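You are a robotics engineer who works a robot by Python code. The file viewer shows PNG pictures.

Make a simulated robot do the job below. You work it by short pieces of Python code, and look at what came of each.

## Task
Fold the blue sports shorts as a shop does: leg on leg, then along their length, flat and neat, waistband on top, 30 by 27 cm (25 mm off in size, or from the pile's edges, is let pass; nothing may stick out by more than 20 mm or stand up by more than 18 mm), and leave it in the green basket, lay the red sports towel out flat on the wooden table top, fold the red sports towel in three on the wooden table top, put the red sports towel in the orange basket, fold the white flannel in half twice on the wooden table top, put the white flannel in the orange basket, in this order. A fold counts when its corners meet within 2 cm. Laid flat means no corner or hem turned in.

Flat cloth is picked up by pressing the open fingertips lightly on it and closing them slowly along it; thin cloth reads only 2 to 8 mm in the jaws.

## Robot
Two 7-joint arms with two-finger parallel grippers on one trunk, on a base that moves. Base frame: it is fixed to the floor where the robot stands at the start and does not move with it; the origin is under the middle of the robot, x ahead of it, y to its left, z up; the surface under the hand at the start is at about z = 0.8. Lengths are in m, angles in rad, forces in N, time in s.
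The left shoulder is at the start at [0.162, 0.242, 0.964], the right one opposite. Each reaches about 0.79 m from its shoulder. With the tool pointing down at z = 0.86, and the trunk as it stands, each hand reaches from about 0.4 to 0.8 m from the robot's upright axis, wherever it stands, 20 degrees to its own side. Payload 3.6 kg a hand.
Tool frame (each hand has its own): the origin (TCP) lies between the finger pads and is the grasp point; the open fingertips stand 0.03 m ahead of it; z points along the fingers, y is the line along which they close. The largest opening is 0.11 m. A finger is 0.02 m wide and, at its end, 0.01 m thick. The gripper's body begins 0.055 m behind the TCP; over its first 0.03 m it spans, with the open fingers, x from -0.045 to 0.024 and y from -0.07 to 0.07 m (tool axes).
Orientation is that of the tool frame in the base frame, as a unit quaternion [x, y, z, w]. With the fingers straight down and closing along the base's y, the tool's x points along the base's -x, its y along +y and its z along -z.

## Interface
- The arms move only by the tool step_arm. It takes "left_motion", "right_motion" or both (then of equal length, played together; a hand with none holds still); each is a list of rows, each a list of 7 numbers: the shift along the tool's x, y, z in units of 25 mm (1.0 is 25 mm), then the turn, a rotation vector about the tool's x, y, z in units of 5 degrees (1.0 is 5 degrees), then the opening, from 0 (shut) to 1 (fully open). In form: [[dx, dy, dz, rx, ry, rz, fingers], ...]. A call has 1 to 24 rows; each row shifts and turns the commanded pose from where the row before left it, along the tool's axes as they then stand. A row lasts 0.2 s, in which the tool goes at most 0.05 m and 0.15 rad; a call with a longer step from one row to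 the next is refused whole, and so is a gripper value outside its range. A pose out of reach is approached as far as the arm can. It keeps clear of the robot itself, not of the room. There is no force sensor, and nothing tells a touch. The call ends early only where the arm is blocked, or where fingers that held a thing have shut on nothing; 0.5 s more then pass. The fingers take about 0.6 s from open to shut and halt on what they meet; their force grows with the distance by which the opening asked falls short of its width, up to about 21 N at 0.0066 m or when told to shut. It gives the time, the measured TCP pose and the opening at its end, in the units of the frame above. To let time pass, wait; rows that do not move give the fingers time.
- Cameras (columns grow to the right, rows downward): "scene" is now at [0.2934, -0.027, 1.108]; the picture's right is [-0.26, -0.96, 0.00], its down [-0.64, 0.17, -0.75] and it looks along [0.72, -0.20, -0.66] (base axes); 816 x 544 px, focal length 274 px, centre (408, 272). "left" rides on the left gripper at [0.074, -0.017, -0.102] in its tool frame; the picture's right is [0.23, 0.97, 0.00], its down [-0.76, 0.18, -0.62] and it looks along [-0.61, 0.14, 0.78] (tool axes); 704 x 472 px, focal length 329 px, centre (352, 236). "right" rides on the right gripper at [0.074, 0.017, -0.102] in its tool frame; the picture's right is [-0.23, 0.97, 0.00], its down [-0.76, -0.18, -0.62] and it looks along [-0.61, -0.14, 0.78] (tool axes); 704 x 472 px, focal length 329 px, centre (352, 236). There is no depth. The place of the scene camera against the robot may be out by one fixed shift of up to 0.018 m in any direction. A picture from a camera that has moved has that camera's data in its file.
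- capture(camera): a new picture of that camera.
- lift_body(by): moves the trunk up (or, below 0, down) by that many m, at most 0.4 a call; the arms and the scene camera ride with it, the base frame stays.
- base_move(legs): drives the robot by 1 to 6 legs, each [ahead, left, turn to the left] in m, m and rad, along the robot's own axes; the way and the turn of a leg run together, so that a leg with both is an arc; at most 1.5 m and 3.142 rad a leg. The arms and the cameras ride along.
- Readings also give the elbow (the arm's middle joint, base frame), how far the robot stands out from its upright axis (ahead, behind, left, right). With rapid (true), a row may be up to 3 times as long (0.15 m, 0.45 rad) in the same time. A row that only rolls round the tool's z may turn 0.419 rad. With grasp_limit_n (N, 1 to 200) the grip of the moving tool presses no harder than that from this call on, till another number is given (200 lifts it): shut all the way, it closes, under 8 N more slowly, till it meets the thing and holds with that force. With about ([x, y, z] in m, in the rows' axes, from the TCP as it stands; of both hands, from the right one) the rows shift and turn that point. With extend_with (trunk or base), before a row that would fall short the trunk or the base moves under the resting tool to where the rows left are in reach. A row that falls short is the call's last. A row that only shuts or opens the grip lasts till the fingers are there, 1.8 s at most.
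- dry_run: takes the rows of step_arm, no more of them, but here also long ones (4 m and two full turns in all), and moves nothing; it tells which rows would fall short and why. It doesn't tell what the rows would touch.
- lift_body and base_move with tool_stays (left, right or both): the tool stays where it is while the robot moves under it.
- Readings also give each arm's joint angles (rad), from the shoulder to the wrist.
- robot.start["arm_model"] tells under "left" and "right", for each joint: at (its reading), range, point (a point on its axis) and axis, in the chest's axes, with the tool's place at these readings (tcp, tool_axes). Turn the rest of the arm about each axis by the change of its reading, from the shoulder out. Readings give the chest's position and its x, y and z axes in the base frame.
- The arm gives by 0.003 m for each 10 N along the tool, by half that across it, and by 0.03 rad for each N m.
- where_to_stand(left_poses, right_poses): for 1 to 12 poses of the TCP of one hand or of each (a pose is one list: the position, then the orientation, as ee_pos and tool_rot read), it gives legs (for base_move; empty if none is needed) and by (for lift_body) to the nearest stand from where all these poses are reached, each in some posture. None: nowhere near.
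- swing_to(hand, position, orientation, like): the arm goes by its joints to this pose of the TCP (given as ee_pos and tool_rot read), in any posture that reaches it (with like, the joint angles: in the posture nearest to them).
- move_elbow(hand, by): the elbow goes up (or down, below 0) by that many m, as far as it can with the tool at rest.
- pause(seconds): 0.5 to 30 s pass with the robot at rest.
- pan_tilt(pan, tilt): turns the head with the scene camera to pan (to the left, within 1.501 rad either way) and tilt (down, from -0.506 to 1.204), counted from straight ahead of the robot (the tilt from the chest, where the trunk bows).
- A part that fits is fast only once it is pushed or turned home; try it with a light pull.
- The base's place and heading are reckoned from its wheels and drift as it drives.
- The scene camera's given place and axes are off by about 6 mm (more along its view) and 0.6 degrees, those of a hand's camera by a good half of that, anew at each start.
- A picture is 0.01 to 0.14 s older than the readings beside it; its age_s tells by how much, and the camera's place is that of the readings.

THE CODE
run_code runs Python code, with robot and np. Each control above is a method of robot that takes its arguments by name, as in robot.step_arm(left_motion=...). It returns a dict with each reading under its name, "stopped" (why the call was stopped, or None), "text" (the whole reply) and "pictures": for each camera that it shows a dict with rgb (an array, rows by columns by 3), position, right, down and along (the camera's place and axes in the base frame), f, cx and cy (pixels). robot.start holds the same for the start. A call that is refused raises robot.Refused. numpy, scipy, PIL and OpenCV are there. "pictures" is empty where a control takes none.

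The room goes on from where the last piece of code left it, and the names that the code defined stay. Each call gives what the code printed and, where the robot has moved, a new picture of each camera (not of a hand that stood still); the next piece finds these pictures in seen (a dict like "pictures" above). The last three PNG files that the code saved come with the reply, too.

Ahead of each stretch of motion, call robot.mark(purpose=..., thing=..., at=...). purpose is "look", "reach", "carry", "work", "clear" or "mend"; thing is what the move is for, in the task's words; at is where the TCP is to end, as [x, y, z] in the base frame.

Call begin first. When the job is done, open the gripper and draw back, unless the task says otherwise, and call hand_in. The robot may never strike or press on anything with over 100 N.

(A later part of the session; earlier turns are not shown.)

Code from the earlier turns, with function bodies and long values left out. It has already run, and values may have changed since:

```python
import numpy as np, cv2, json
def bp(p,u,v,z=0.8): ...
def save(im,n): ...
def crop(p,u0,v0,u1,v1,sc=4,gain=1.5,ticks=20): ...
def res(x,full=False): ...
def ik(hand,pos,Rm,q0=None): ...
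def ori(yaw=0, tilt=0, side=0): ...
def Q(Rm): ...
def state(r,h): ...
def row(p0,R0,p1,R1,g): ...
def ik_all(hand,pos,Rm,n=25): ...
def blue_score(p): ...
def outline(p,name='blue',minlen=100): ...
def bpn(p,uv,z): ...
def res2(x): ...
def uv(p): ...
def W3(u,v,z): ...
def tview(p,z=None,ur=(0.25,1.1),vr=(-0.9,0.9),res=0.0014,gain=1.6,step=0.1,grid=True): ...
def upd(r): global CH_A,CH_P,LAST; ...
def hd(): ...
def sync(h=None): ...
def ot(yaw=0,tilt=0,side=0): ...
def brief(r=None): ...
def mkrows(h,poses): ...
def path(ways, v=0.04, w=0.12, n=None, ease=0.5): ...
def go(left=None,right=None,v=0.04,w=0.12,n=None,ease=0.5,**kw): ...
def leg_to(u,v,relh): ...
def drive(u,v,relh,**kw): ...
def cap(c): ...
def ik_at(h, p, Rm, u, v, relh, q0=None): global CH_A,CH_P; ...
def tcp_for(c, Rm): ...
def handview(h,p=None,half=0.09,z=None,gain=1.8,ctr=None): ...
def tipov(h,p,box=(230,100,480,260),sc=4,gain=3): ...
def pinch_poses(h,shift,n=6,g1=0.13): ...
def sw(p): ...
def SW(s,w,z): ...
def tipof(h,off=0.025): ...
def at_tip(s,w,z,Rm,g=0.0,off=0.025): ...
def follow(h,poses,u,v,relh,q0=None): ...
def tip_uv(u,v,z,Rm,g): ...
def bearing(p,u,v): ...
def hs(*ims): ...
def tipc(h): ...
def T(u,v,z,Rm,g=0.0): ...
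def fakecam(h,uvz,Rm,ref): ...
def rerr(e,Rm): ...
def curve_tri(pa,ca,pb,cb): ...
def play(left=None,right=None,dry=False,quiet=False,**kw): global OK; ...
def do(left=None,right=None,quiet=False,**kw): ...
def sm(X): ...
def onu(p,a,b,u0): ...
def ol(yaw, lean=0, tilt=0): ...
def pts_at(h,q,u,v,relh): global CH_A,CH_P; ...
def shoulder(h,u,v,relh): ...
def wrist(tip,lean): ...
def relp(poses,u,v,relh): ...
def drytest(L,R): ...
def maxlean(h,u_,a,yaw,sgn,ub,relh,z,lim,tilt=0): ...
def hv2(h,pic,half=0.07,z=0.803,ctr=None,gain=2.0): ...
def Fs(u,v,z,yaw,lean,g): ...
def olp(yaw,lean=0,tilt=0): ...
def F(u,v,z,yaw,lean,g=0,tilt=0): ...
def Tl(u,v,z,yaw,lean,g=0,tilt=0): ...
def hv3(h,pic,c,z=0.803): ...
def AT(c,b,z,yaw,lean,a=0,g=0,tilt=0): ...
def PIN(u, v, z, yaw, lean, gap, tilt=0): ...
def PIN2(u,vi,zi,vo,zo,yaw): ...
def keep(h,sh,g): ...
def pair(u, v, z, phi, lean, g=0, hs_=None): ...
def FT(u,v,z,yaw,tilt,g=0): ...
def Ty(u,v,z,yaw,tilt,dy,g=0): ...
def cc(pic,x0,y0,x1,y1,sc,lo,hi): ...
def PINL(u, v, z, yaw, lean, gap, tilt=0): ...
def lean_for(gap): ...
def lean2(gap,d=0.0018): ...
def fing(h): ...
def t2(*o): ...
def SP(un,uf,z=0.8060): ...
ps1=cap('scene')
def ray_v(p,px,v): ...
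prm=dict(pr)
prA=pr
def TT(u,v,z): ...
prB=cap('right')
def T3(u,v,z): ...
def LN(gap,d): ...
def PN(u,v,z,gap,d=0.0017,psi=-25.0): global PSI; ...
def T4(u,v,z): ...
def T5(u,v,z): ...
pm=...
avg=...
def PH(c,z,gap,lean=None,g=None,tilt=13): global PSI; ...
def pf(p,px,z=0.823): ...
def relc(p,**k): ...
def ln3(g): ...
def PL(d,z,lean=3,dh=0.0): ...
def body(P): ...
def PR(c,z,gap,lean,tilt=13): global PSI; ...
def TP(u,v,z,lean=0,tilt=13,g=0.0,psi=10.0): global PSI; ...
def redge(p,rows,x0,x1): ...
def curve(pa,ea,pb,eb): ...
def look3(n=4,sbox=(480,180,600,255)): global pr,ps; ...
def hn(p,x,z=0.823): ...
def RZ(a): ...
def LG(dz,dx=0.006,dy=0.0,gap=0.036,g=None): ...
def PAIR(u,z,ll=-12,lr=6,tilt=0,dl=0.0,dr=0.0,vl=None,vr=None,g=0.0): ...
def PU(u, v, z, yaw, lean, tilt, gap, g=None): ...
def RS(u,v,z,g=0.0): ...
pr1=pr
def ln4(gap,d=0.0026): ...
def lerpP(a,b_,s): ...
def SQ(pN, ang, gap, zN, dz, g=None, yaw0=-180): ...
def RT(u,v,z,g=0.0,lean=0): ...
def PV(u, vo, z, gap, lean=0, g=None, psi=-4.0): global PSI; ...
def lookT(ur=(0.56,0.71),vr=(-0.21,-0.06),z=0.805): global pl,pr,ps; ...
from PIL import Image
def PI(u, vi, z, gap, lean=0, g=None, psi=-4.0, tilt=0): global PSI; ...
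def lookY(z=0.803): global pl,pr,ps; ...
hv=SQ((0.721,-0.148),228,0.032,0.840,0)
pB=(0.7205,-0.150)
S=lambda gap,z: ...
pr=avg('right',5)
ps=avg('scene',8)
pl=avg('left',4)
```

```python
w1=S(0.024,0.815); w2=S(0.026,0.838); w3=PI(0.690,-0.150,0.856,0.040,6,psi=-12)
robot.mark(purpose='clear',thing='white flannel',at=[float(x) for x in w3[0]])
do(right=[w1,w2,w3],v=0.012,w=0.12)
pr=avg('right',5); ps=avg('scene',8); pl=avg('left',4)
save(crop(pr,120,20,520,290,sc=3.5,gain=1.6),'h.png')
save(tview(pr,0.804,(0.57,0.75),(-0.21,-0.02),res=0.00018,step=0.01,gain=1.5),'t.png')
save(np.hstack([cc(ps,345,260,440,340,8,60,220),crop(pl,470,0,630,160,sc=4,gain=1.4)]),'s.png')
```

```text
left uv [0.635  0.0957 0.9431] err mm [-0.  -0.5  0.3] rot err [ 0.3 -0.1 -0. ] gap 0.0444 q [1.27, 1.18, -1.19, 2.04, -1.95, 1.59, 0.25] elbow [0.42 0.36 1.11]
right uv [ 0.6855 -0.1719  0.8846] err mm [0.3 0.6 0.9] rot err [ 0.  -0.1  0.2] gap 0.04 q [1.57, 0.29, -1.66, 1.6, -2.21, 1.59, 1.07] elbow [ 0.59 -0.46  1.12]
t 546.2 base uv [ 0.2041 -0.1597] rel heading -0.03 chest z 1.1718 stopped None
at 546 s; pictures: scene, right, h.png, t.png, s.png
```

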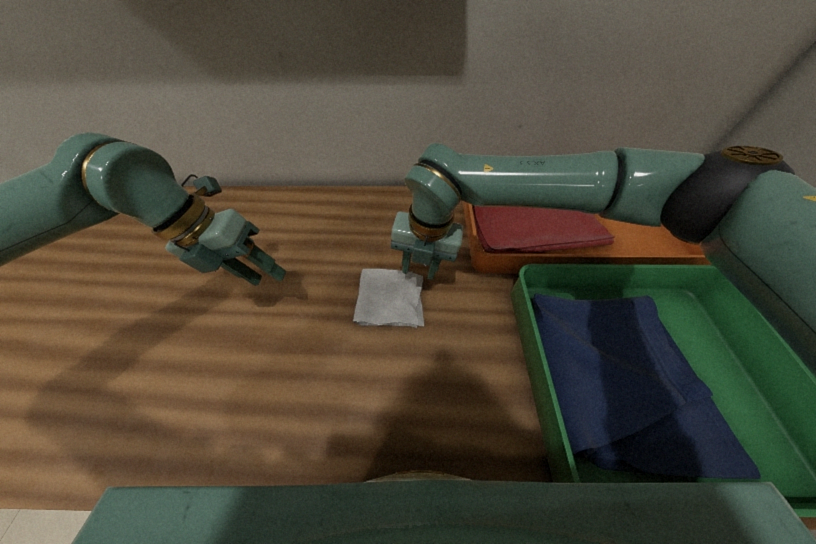

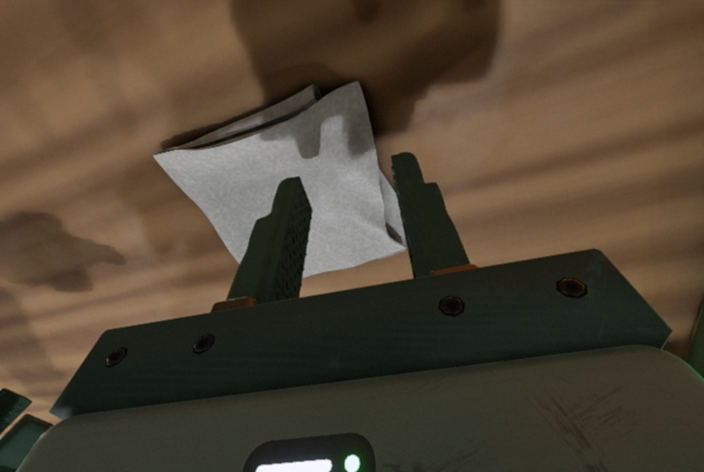

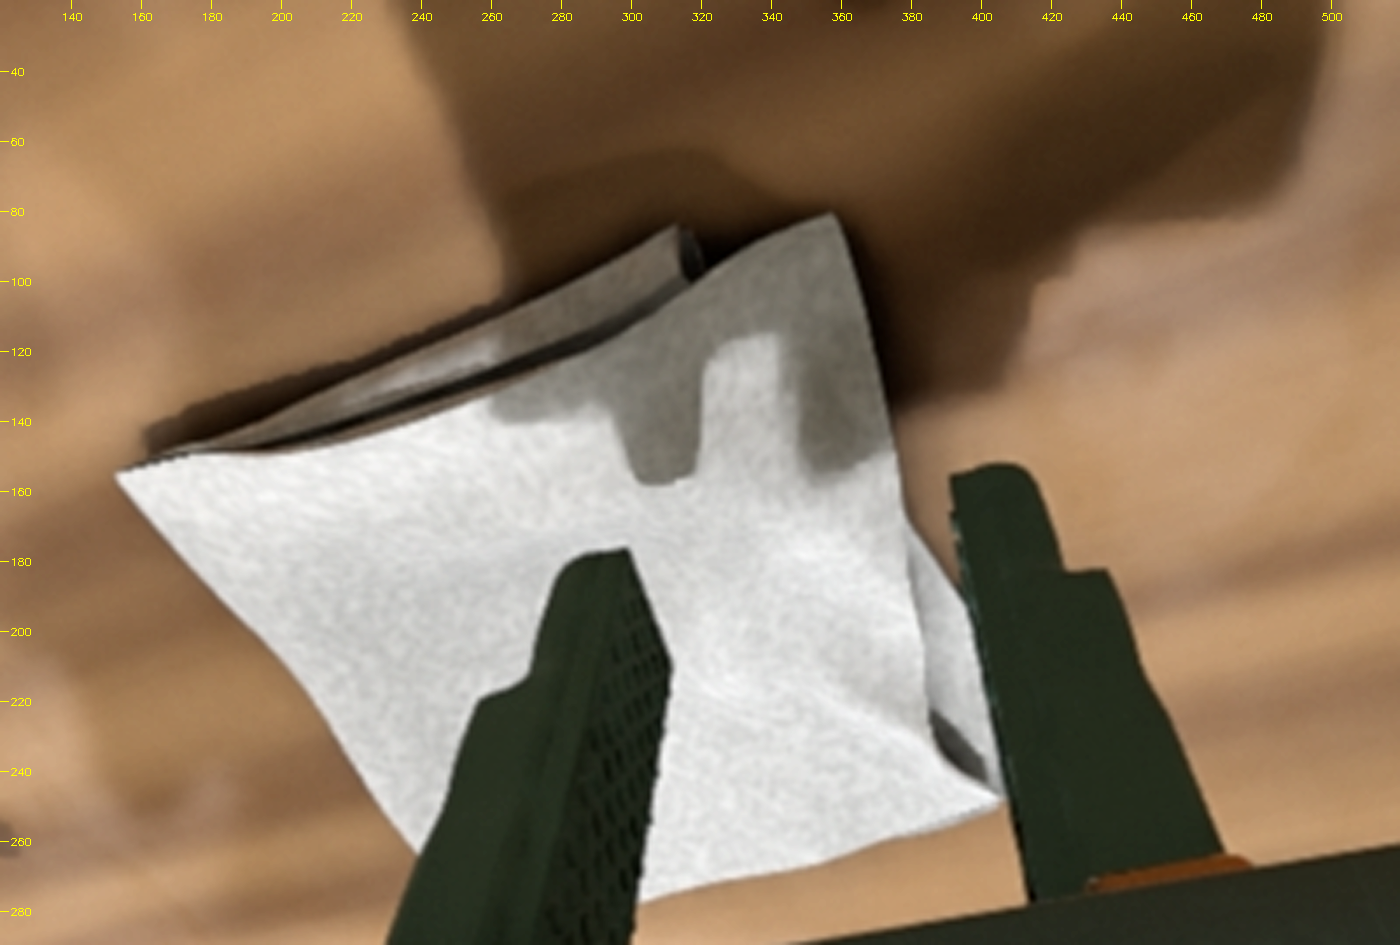

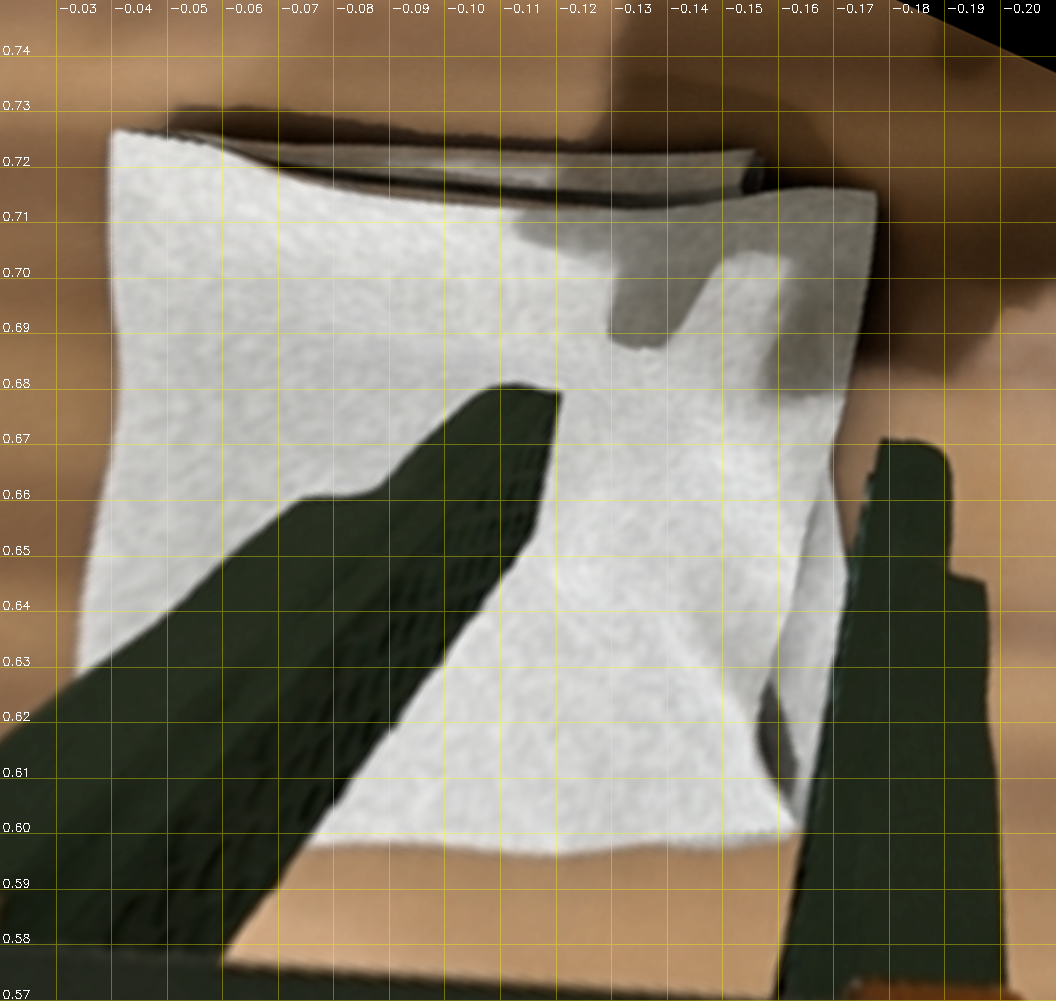

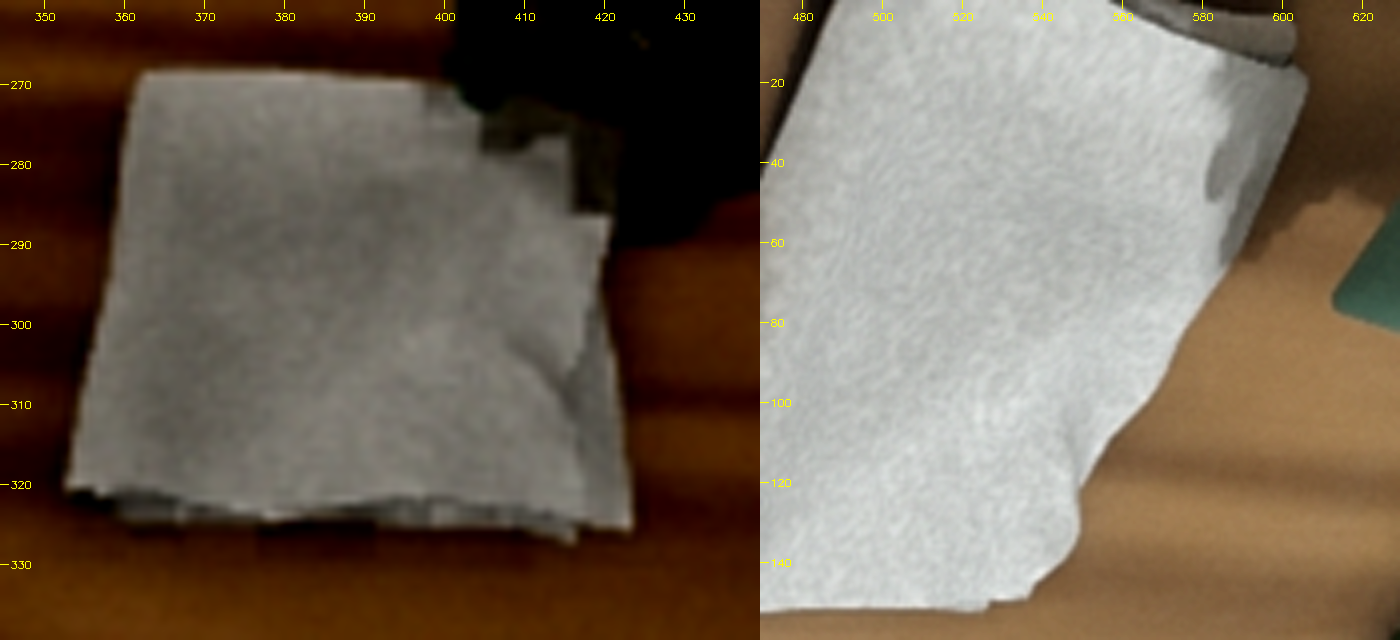

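```python
import linecache,re
ks=sorted([k for k in linecache.cache if re.match(r'code\d+$',k)],key=lambda k:int(k[4:]))
print(len(ks),ks[:3],ks[-3:])
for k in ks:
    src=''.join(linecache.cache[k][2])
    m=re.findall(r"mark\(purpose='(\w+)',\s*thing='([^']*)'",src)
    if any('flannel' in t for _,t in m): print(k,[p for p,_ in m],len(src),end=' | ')
```

```text
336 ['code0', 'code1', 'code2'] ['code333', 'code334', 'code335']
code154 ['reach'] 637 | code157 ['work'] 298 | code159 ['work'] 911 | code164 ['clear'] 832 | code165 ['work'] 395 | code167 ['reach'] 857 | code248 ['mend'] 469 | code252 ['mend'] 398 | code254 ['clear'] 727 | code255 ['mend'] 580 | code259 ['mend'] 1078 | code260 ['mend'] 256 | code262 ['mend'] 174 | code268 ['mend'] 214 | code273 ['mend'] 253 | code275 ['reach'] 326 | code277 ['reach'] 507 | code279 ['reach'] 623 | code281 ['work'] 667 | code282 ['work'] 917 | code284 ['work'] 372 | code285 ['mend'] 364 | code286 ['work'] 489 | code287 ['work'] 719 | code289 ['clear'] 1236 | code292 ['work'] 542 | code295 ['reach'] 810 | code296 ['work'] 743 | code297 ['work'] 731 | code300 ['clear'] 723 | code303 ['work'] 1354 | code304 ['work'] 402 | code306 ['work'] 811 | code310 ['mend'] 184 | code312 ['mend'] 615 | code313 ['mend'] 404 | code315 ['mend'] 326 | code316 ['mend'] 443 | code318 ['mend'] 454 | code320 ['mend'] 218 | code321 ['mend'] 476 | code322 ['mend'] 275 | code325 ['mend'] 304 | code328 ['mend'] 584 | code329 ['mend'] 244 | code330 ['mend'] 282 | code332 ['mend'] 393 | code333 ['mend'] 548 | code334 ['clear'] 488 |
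at 546 s; pictures: none, as the robot has not moved
```

```python
pr_c,ps_c,pl_c=pr,ps,pl
print('far-left',t2((pr,153,154),(ps,362,268.3)))
print('near-left',t2((pl,438,150),(ps,353,320.5)))
print('up end',t2((pr,357.5,80.5),(pl,606,19.5)),'low end',t2((pr,313,84),(pl,603,9)))
save(cc(pr,140,60,380,200,6,20,190),'h.png')
Image.fromarray(pl['rgb']).resize((1408,944),Image.LANCZOS).save('l.png')
save(cc(ps,345,255,435,335,14,20,200),'s.png')
print([np.round(j['range'],2).tolist() for j in robot.start['arm_model']['right']['joints']] if 'joints' in robot.start['arm_model']['right'] else robot.start['arm_model']['right'].keys())
```

```text
far-left (array([ 0.7286, -0.045 ,  0.809 ]), [array([-2.2, -0. ]), array([0.3, 0.4])])
near-left (array([ 0.6022, -0.0401,  0.8136]), [array([-1.7,  1.2]), array([ 0.6, -0.7])])
up end (array([ 0.7141, -0.1777,  0.8048]), [array([1.7, 3.3]), array([ 0.8, -2.5])]) low end (array([ 0.7214, -0.1583,  0.8115]), [array([3.3, 5.8]), array([ 1.7, -4.6])])
dict_keys(['at', 'range', 'point', 'axis', 'slides', 'tcp', 'tool_axes'])
at 546 s; pictures: h.png, l.png, s.png
```

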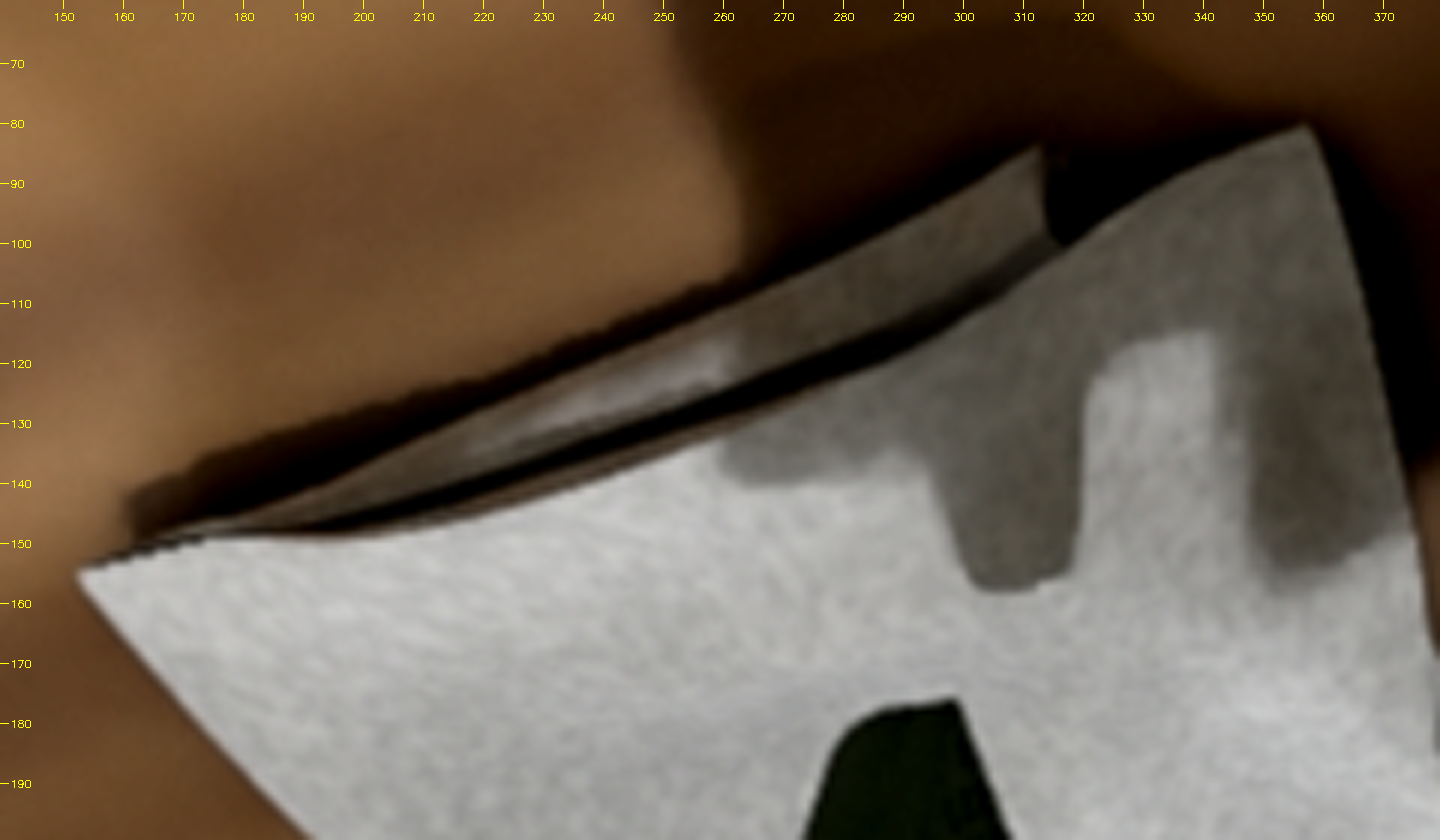

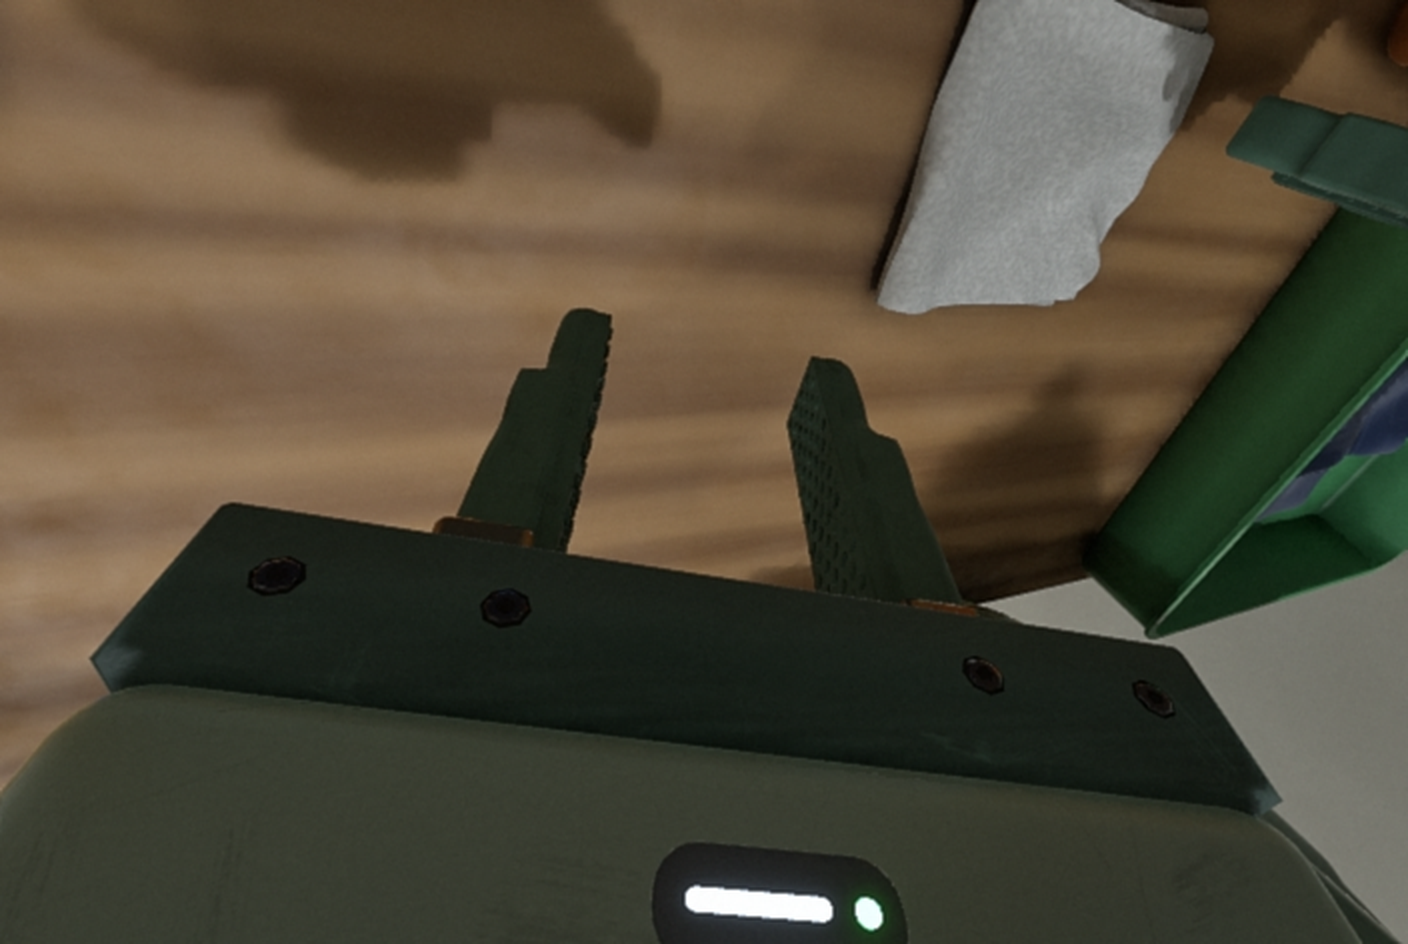

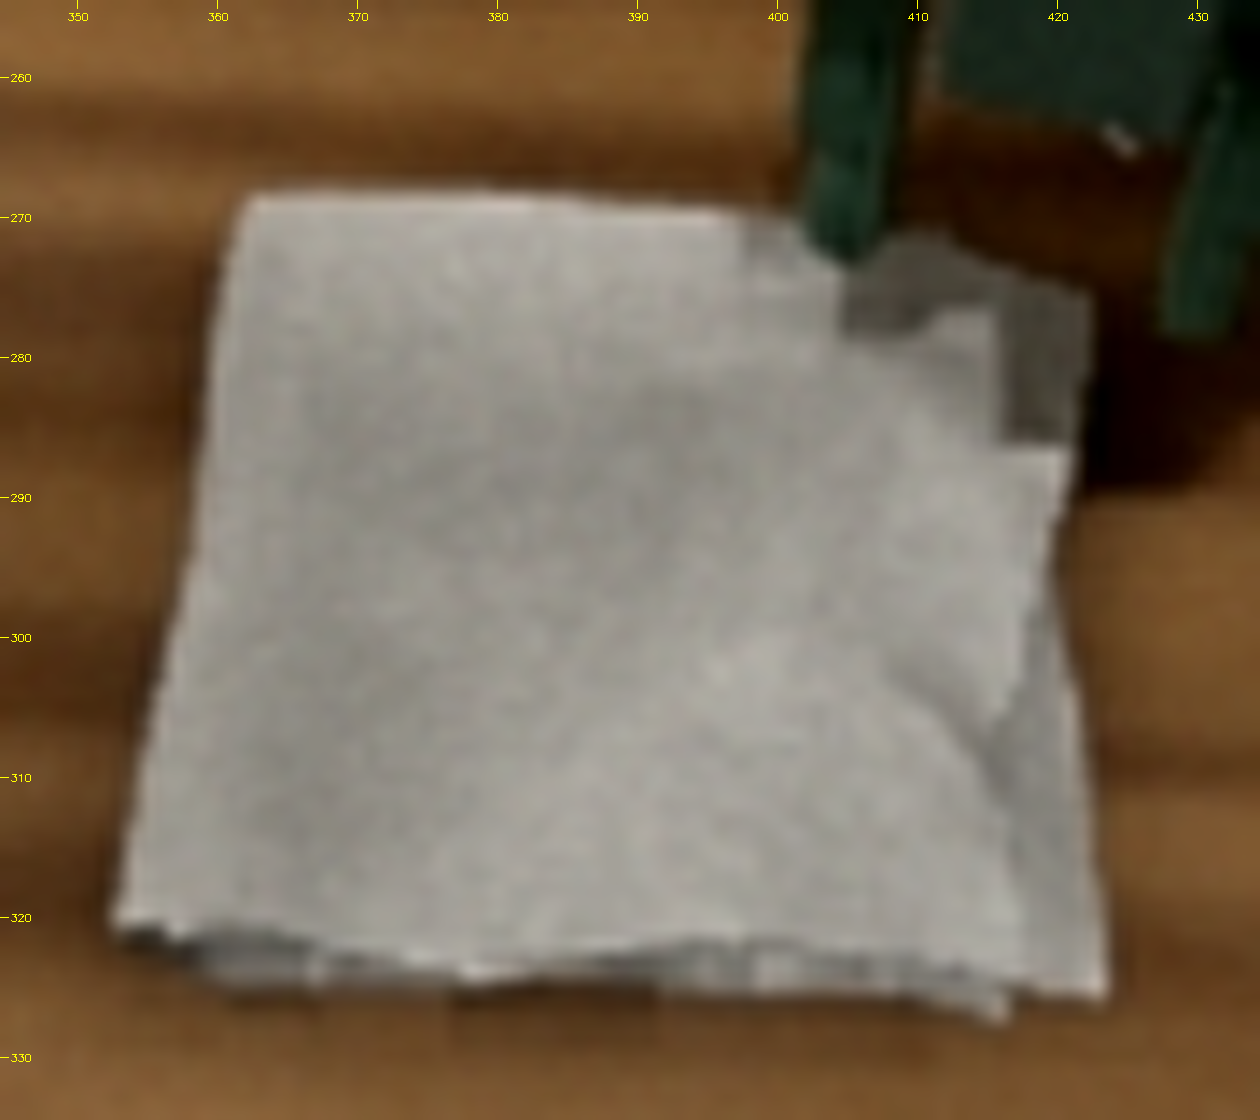

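```python
def sm(p,g=1.5): return np.clip(np.array(Image.fromarray(p['rgb'].astype('uint8')).resize((704,472))).astype(float)*g,0,255).astype('uint8')
save(np.vstack([np.hstack([sm(pr1),sm(prm)]),np.hstack([sm(prA),sm(prB)])]),'a.png')
save(np.hstack([crop(pm,440,140,660,280,sc=4,gain=1.4),crop(ps1,380,120,600,260,sc=4,gain=1.4)]),'b.png')
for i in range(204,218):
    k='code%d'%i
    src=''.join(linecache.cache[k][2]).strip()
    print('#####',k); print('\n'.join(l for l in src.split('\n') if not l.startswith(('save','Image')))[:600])
print(np.round(robot.start['arm_model']['right']['range'],2).tolist())
```

```text
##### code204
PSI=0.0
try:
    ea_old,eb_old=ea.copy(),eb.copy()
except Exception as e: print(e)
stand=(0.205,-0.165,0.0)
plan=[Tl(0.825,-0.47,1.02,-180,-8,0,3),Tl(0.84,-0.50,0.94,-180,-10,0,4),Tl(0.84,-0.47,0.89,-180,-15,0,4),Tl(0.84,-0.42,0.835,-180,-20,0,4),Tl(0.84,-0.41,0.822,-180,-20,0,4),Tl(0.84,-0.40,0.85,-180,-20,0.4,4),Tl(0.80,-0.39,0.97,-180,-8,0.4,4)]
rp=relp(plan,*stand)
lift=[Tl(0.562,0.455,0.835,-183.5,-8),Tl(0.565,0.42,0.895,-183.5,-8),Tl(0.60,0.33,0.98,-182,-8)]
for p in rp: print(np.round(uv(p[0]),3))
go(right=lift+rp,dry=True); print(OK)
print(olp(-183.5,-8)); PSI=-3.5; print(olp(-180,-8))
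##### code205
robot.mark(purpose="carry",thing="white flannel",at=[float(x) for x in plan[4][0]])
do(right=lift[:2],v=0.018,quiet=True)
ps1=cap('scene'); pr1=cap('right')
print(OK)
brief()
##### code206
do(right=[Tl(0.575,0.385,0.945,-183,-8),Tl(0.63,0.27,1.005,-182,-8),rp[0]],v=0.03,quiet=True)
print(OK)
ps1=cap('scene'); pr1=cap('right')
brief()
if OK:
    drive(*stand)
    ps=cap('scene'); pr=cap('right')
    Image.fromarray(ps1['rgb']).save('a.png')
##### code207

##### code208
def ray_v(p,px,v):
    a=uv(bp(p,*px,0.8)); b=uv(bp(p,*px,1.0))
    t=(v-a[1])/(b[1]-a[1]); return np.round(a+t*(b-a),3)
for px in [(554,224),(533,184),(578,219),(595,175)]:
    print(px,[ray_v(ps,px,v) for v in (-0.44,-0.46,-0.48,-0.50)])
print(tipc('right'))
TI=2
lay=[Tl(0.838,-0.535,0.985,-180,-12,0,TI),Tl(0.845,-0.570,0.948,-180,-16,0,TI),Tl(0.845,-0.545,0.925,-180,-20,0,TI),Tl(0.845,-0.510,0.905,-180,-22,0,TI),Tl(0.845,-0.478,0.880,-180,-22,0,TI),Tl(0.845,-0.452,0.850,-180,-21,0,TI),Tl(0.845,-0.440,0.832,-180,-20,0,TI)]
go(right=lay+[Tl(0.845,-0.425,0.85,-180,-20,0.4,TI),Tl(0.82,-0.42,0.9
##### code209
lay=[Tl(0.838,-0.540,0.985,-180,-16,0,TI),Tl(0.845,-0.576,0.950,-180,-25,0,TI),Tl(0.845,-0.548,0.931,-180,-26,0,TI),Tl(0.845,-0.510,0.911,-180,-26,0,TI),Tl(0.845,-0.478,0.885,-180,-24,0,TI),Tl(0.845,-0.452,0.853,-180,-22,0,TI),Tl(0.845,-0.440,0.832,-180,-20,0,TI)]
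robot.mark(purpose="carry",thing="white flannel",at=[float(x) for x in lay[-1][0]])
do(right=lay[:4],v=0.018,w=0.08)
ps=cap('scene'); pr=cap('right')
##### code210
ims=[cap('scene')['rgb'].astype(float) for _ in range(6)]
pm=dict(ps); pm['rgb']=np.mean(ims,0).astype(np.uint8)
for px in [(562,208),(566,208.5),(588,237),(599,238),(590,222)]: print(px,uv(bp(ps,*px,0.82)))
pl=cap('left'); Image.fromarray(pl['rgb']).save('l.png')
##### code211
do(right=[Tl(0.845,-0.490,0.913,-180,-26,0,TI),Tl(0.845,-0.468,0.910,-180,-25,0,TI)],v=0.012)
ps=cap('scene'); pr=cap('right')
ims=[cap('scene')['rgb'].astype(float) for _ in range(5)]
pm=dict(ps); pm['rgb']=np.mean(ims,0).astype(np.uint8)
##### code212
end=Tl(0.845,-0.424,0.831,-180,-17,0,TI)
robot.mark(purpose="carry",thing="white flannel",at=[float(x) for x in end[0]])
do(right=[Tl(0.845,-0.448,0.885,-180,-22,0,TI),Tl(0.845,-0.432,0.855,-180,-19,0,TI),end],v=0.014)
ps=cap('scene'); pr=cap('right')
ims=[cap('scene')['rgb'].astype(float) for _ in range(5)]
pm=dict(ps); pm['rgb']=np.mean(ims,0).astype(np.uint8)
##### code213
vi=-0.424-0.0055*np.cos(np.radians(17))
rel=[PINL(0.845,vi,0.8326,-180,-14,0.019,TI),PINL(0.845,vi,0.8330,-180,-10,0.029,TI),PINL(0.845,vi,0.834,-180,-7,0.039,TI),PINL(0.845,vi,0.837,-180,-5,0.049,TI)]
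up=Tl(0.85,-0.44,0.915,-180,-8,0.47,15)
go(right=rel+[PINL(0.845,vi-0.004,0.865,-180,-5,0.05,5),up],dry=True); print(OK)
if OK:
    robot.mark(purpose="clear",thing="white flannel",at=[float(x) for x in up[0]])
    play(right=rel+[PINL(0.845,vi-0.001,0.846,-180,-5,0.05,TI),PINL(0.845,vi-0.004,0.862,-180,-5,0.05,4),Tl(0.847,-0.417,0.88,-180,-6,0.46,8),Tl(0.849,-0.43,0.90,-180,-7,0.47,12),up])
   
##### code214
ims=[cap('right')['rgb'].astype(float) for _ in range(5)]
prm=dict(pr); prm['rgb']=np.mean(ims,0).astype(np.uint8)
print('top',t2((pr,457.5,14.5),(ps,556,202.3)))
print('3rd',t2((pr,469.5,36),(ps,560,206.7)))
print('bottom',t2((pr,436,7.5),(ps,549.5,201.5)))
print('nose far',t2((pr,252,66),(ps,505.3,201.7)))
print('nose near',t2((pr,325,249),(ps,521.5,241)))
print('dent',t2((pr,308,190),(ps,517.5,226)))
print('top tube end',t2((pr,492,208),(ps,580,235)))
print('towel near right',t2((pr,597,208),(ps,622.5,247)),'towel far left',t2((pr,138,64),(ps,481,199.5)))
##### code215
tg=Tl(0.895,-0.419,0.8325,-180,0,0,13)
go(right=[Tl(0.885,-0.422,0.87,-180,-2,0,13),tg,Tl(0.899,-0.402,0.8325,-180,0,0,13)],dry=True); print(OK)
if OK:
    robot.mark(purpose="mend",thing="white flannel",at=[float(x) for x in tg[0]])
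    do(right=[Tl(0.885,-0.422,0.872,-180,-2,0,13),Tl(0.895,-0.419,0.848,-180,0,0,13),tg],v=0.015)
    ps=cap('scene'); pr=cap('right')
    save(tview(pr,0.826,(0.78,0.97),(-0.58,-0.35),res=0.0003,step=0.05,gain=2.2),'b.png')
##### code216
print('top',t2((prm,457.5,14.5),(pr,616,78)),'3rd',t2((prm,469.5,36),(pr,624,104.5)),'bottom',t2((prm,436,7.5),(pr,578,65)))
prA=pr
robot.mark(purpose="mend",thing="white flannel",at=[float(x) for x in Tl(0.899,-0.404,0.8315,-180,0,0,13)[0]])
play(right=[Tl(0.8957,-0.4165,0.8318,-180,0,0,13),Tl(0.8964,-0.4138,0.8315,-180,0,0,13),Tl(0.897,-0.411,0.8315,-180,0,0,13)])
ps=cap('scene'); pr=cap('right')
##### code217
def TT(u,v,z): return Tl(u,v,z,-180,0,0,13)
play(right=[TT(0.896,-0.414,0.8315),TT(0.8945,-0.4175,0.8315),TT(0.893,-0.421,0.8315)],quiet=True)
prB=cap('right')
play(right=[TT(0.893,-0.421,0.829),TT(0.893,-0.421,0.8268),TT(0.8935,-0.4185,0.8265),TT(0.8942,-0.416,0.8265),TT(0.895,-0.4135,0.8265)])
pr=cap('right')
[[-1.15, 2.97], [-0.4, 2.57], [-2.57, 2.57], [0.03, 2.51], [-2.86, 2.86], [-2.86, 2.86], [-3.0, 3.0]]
at 546 s; pictures: a.png, b.png
```

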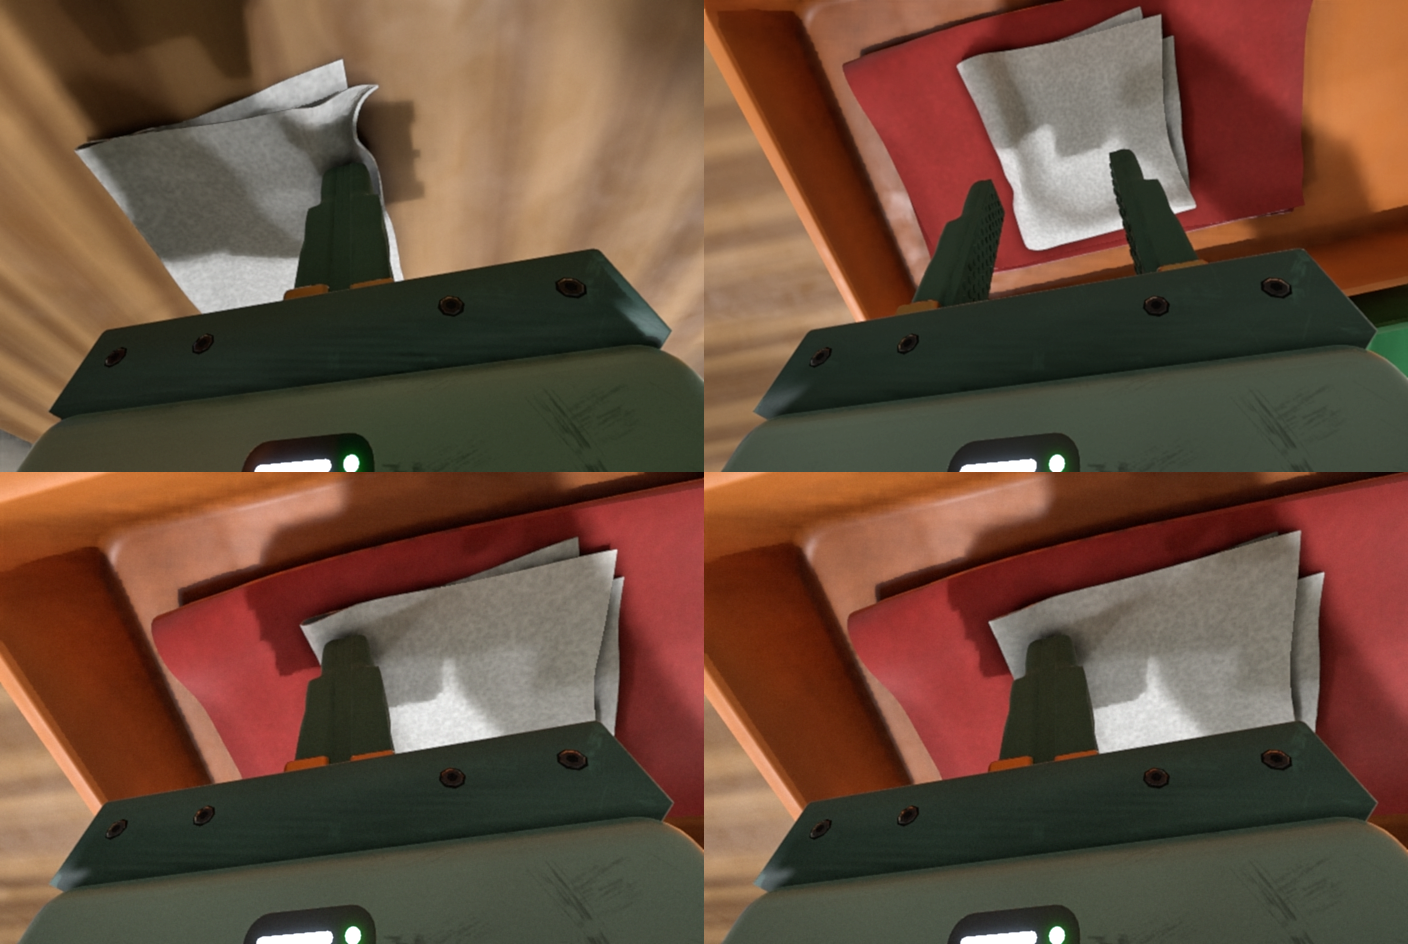

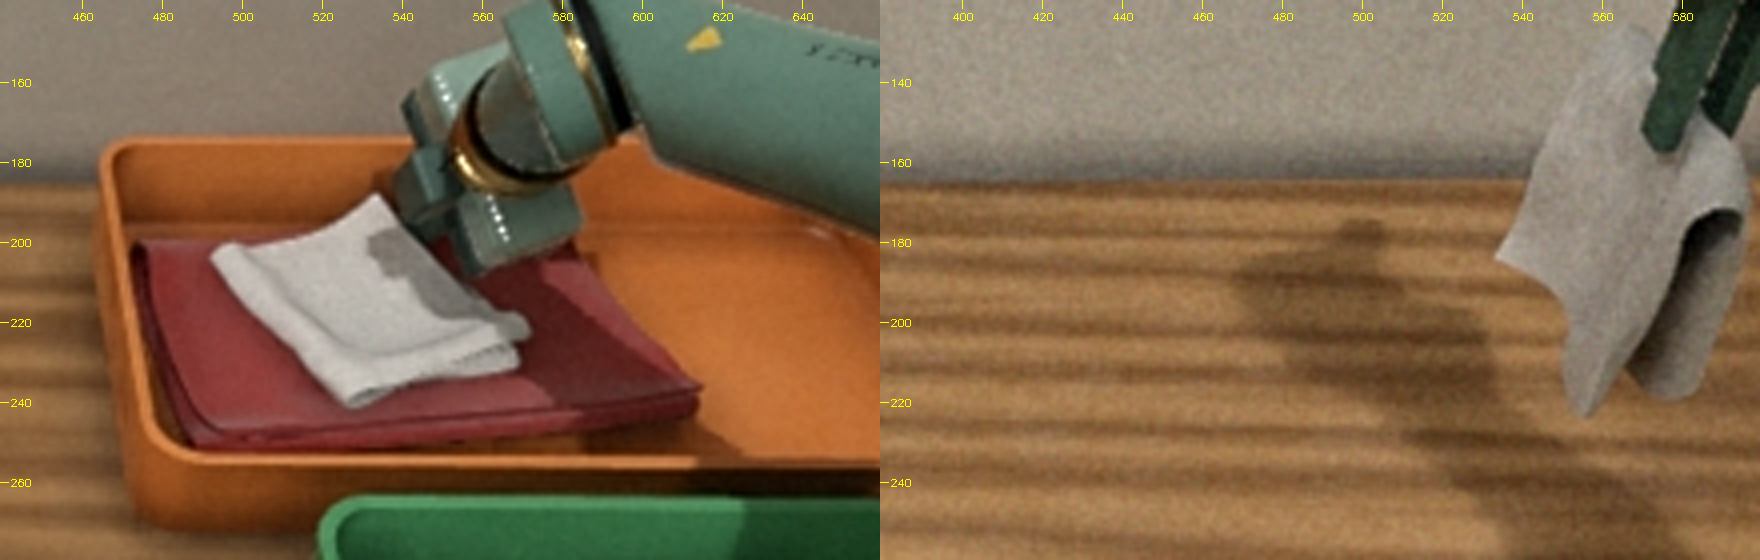

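```python
pI=(0.6440,-0.1265)
S=lambda gap,z,g=None: SQ(pI,225,gap,z,0,g)
hv=S(0.036,0.826)
robot.mark(purpose='reach',thing='white flannel',at=[float(x) for x in S(0.036,0.8042)[0]])
do(right=[hv],v=0.02,w=0.12)
pr=avg('right',5); ps=avg('scene',8); pl=avg('left',4)
save(crop(pr,200,40,560,300,sc=4,gain=1.4),'h.png')
im=tview(pr,0.805,(0.57,0.70),(-0.21,-0.08),res=0.00015,step=0.01,gain=1.3)
save(im,'t.png')
```

```text
left uv [0.6351 0.0958 0.943 ] err mm [ 0.1 -0.5  0.2] rot err [ 0.3  0.  -0.2] gap 0.0444 q [1.27, 1.18, -1.19, 2.04, -1.95, 1.59, 0.25] elbow [0.42 0.36 1.11]
right uv [ 0.6322 -0.1387  0.8563] err mm [1.  0.5 0.3] rot err [-0.  -0.3 -0.1] gap 0.037 q [1.48, 0.16, -1.66, 1.64, -2.38, 1.76, 1.75] elbow [ 0.58 -0.42  1.09]
t 547.7 base uv [ 0.2041 -0.1597] rel heading -0.03 chest z 1.1718 stopped None
at 548 s; pictures: scene, right, h.png, t.png
```

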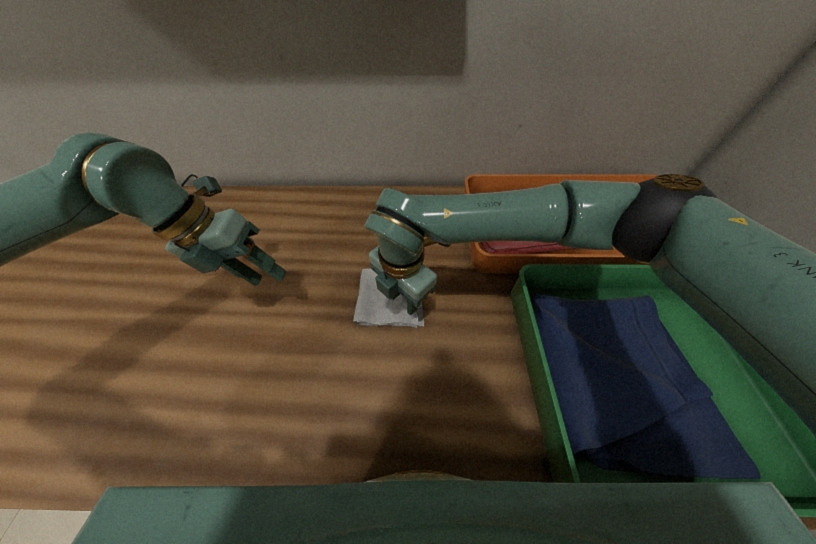

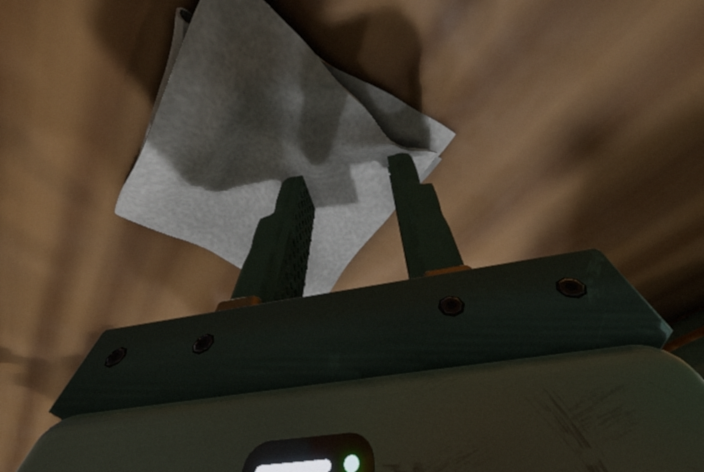

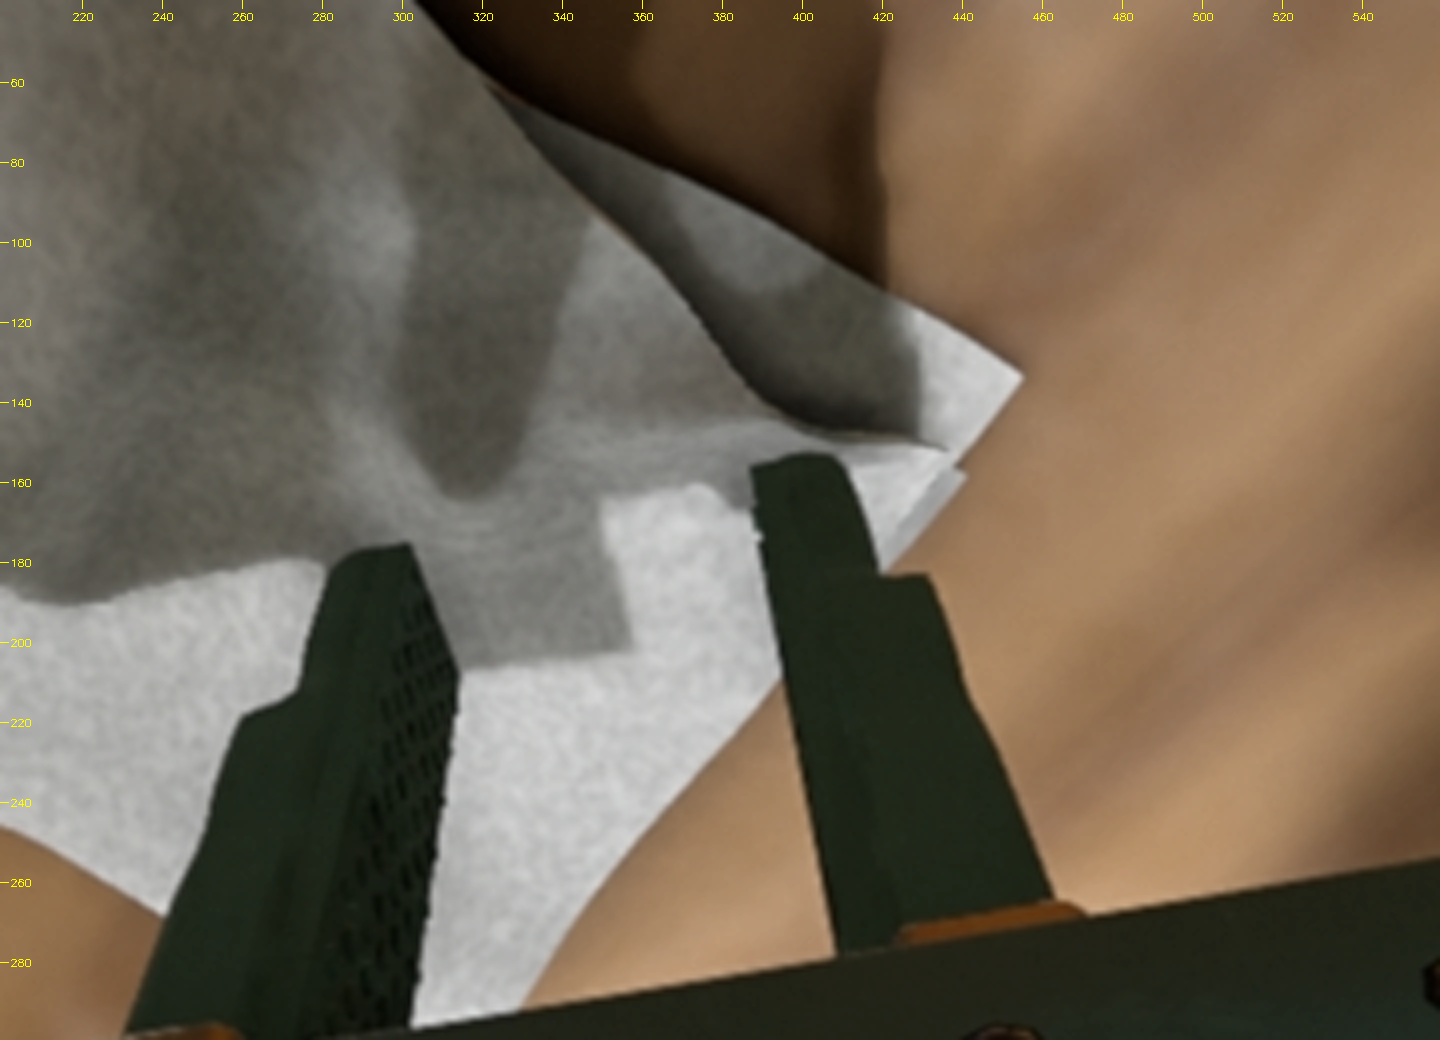

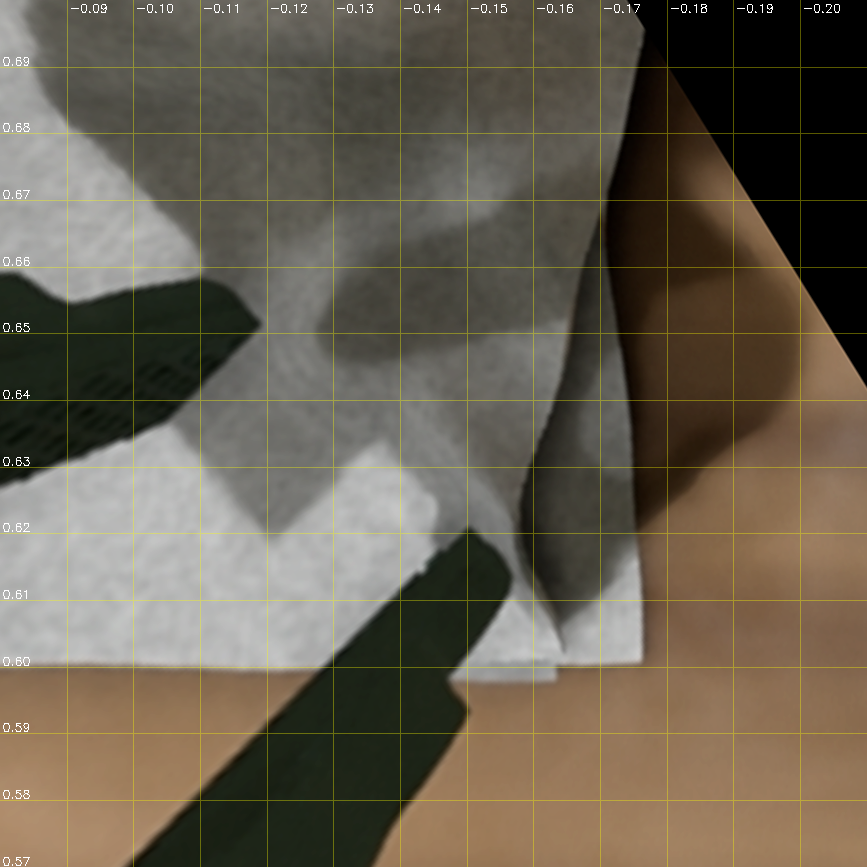

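```python
do(right=[S(0.036,0.812),S(0.036,0.8036)],v=0.008)
rows=[S(g_,0.8036) for g_ in (0.0325,0.029,0.0255,0.022,0.0185,0.0185)]
play(right=rows)
pr=avg('right',5); ps=avg('scene',8); pl=avg('left',4)
save(crop(pr,200,40,560,300,sc=4,gain=1.4),'h.png')
save(np.hstack([cc(ps,345,260,440,340,8,60,220),crop(pl,470,20,630,180,sc=4,gain=1.4)]),'s.png')
```

```text
left uv [0.635  0.0958 0.9431] err mm [-0.  -0.4  0.3] rot err [ 0.3  0.  -0.2] gap 0.0444 q [1.27, 1.18, -1.19, 2.04, -1.95, 1.59, 0.25] elbow [0.42 0.36 1.11]
right uv [ 0.6318 -0.1384  0.8352] err mm [0.6 0.8 1.6] rot err [-0.1 -0.1  0. ] gap 0.0352 q [1.44, 0.15, -1.68, 1.6, -2.4, 1.72, 1.75] elbow [ 0.58 -0.42  1.07]
t 549.0 base uv [ 0.2041 -0.1597] rel heading -0.03 chest z 1.1719 stopped None
left uv [0.6349 0.0957 0.9431] err mm [-0.1 -0.5  0.3] rot err [ 0.3  0.  -0.2] gap 0.0444 q [1.27, 1.18, -1.19, 2.04, -1.95, 1.59, 0.25] elbow [0.42 0.36 1.11]
right uv [ 0.6381 -0.1327  0.8353] err mm [0.6 0.3 1.7] rot err [ 0.  0. -0.] gap 0.0174 q [1.44, 0.13, -1.68, 1.56, -2.39, 1.72, 1.73] elbow [ 0.58 -0.41  1.08]
t 550.6 base uv [ 0.2041 -0.1597] rel heading -0.03 chest z 1.1718 stopped None
at 551 s; pictures: scene, right, h.png, s.png
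```

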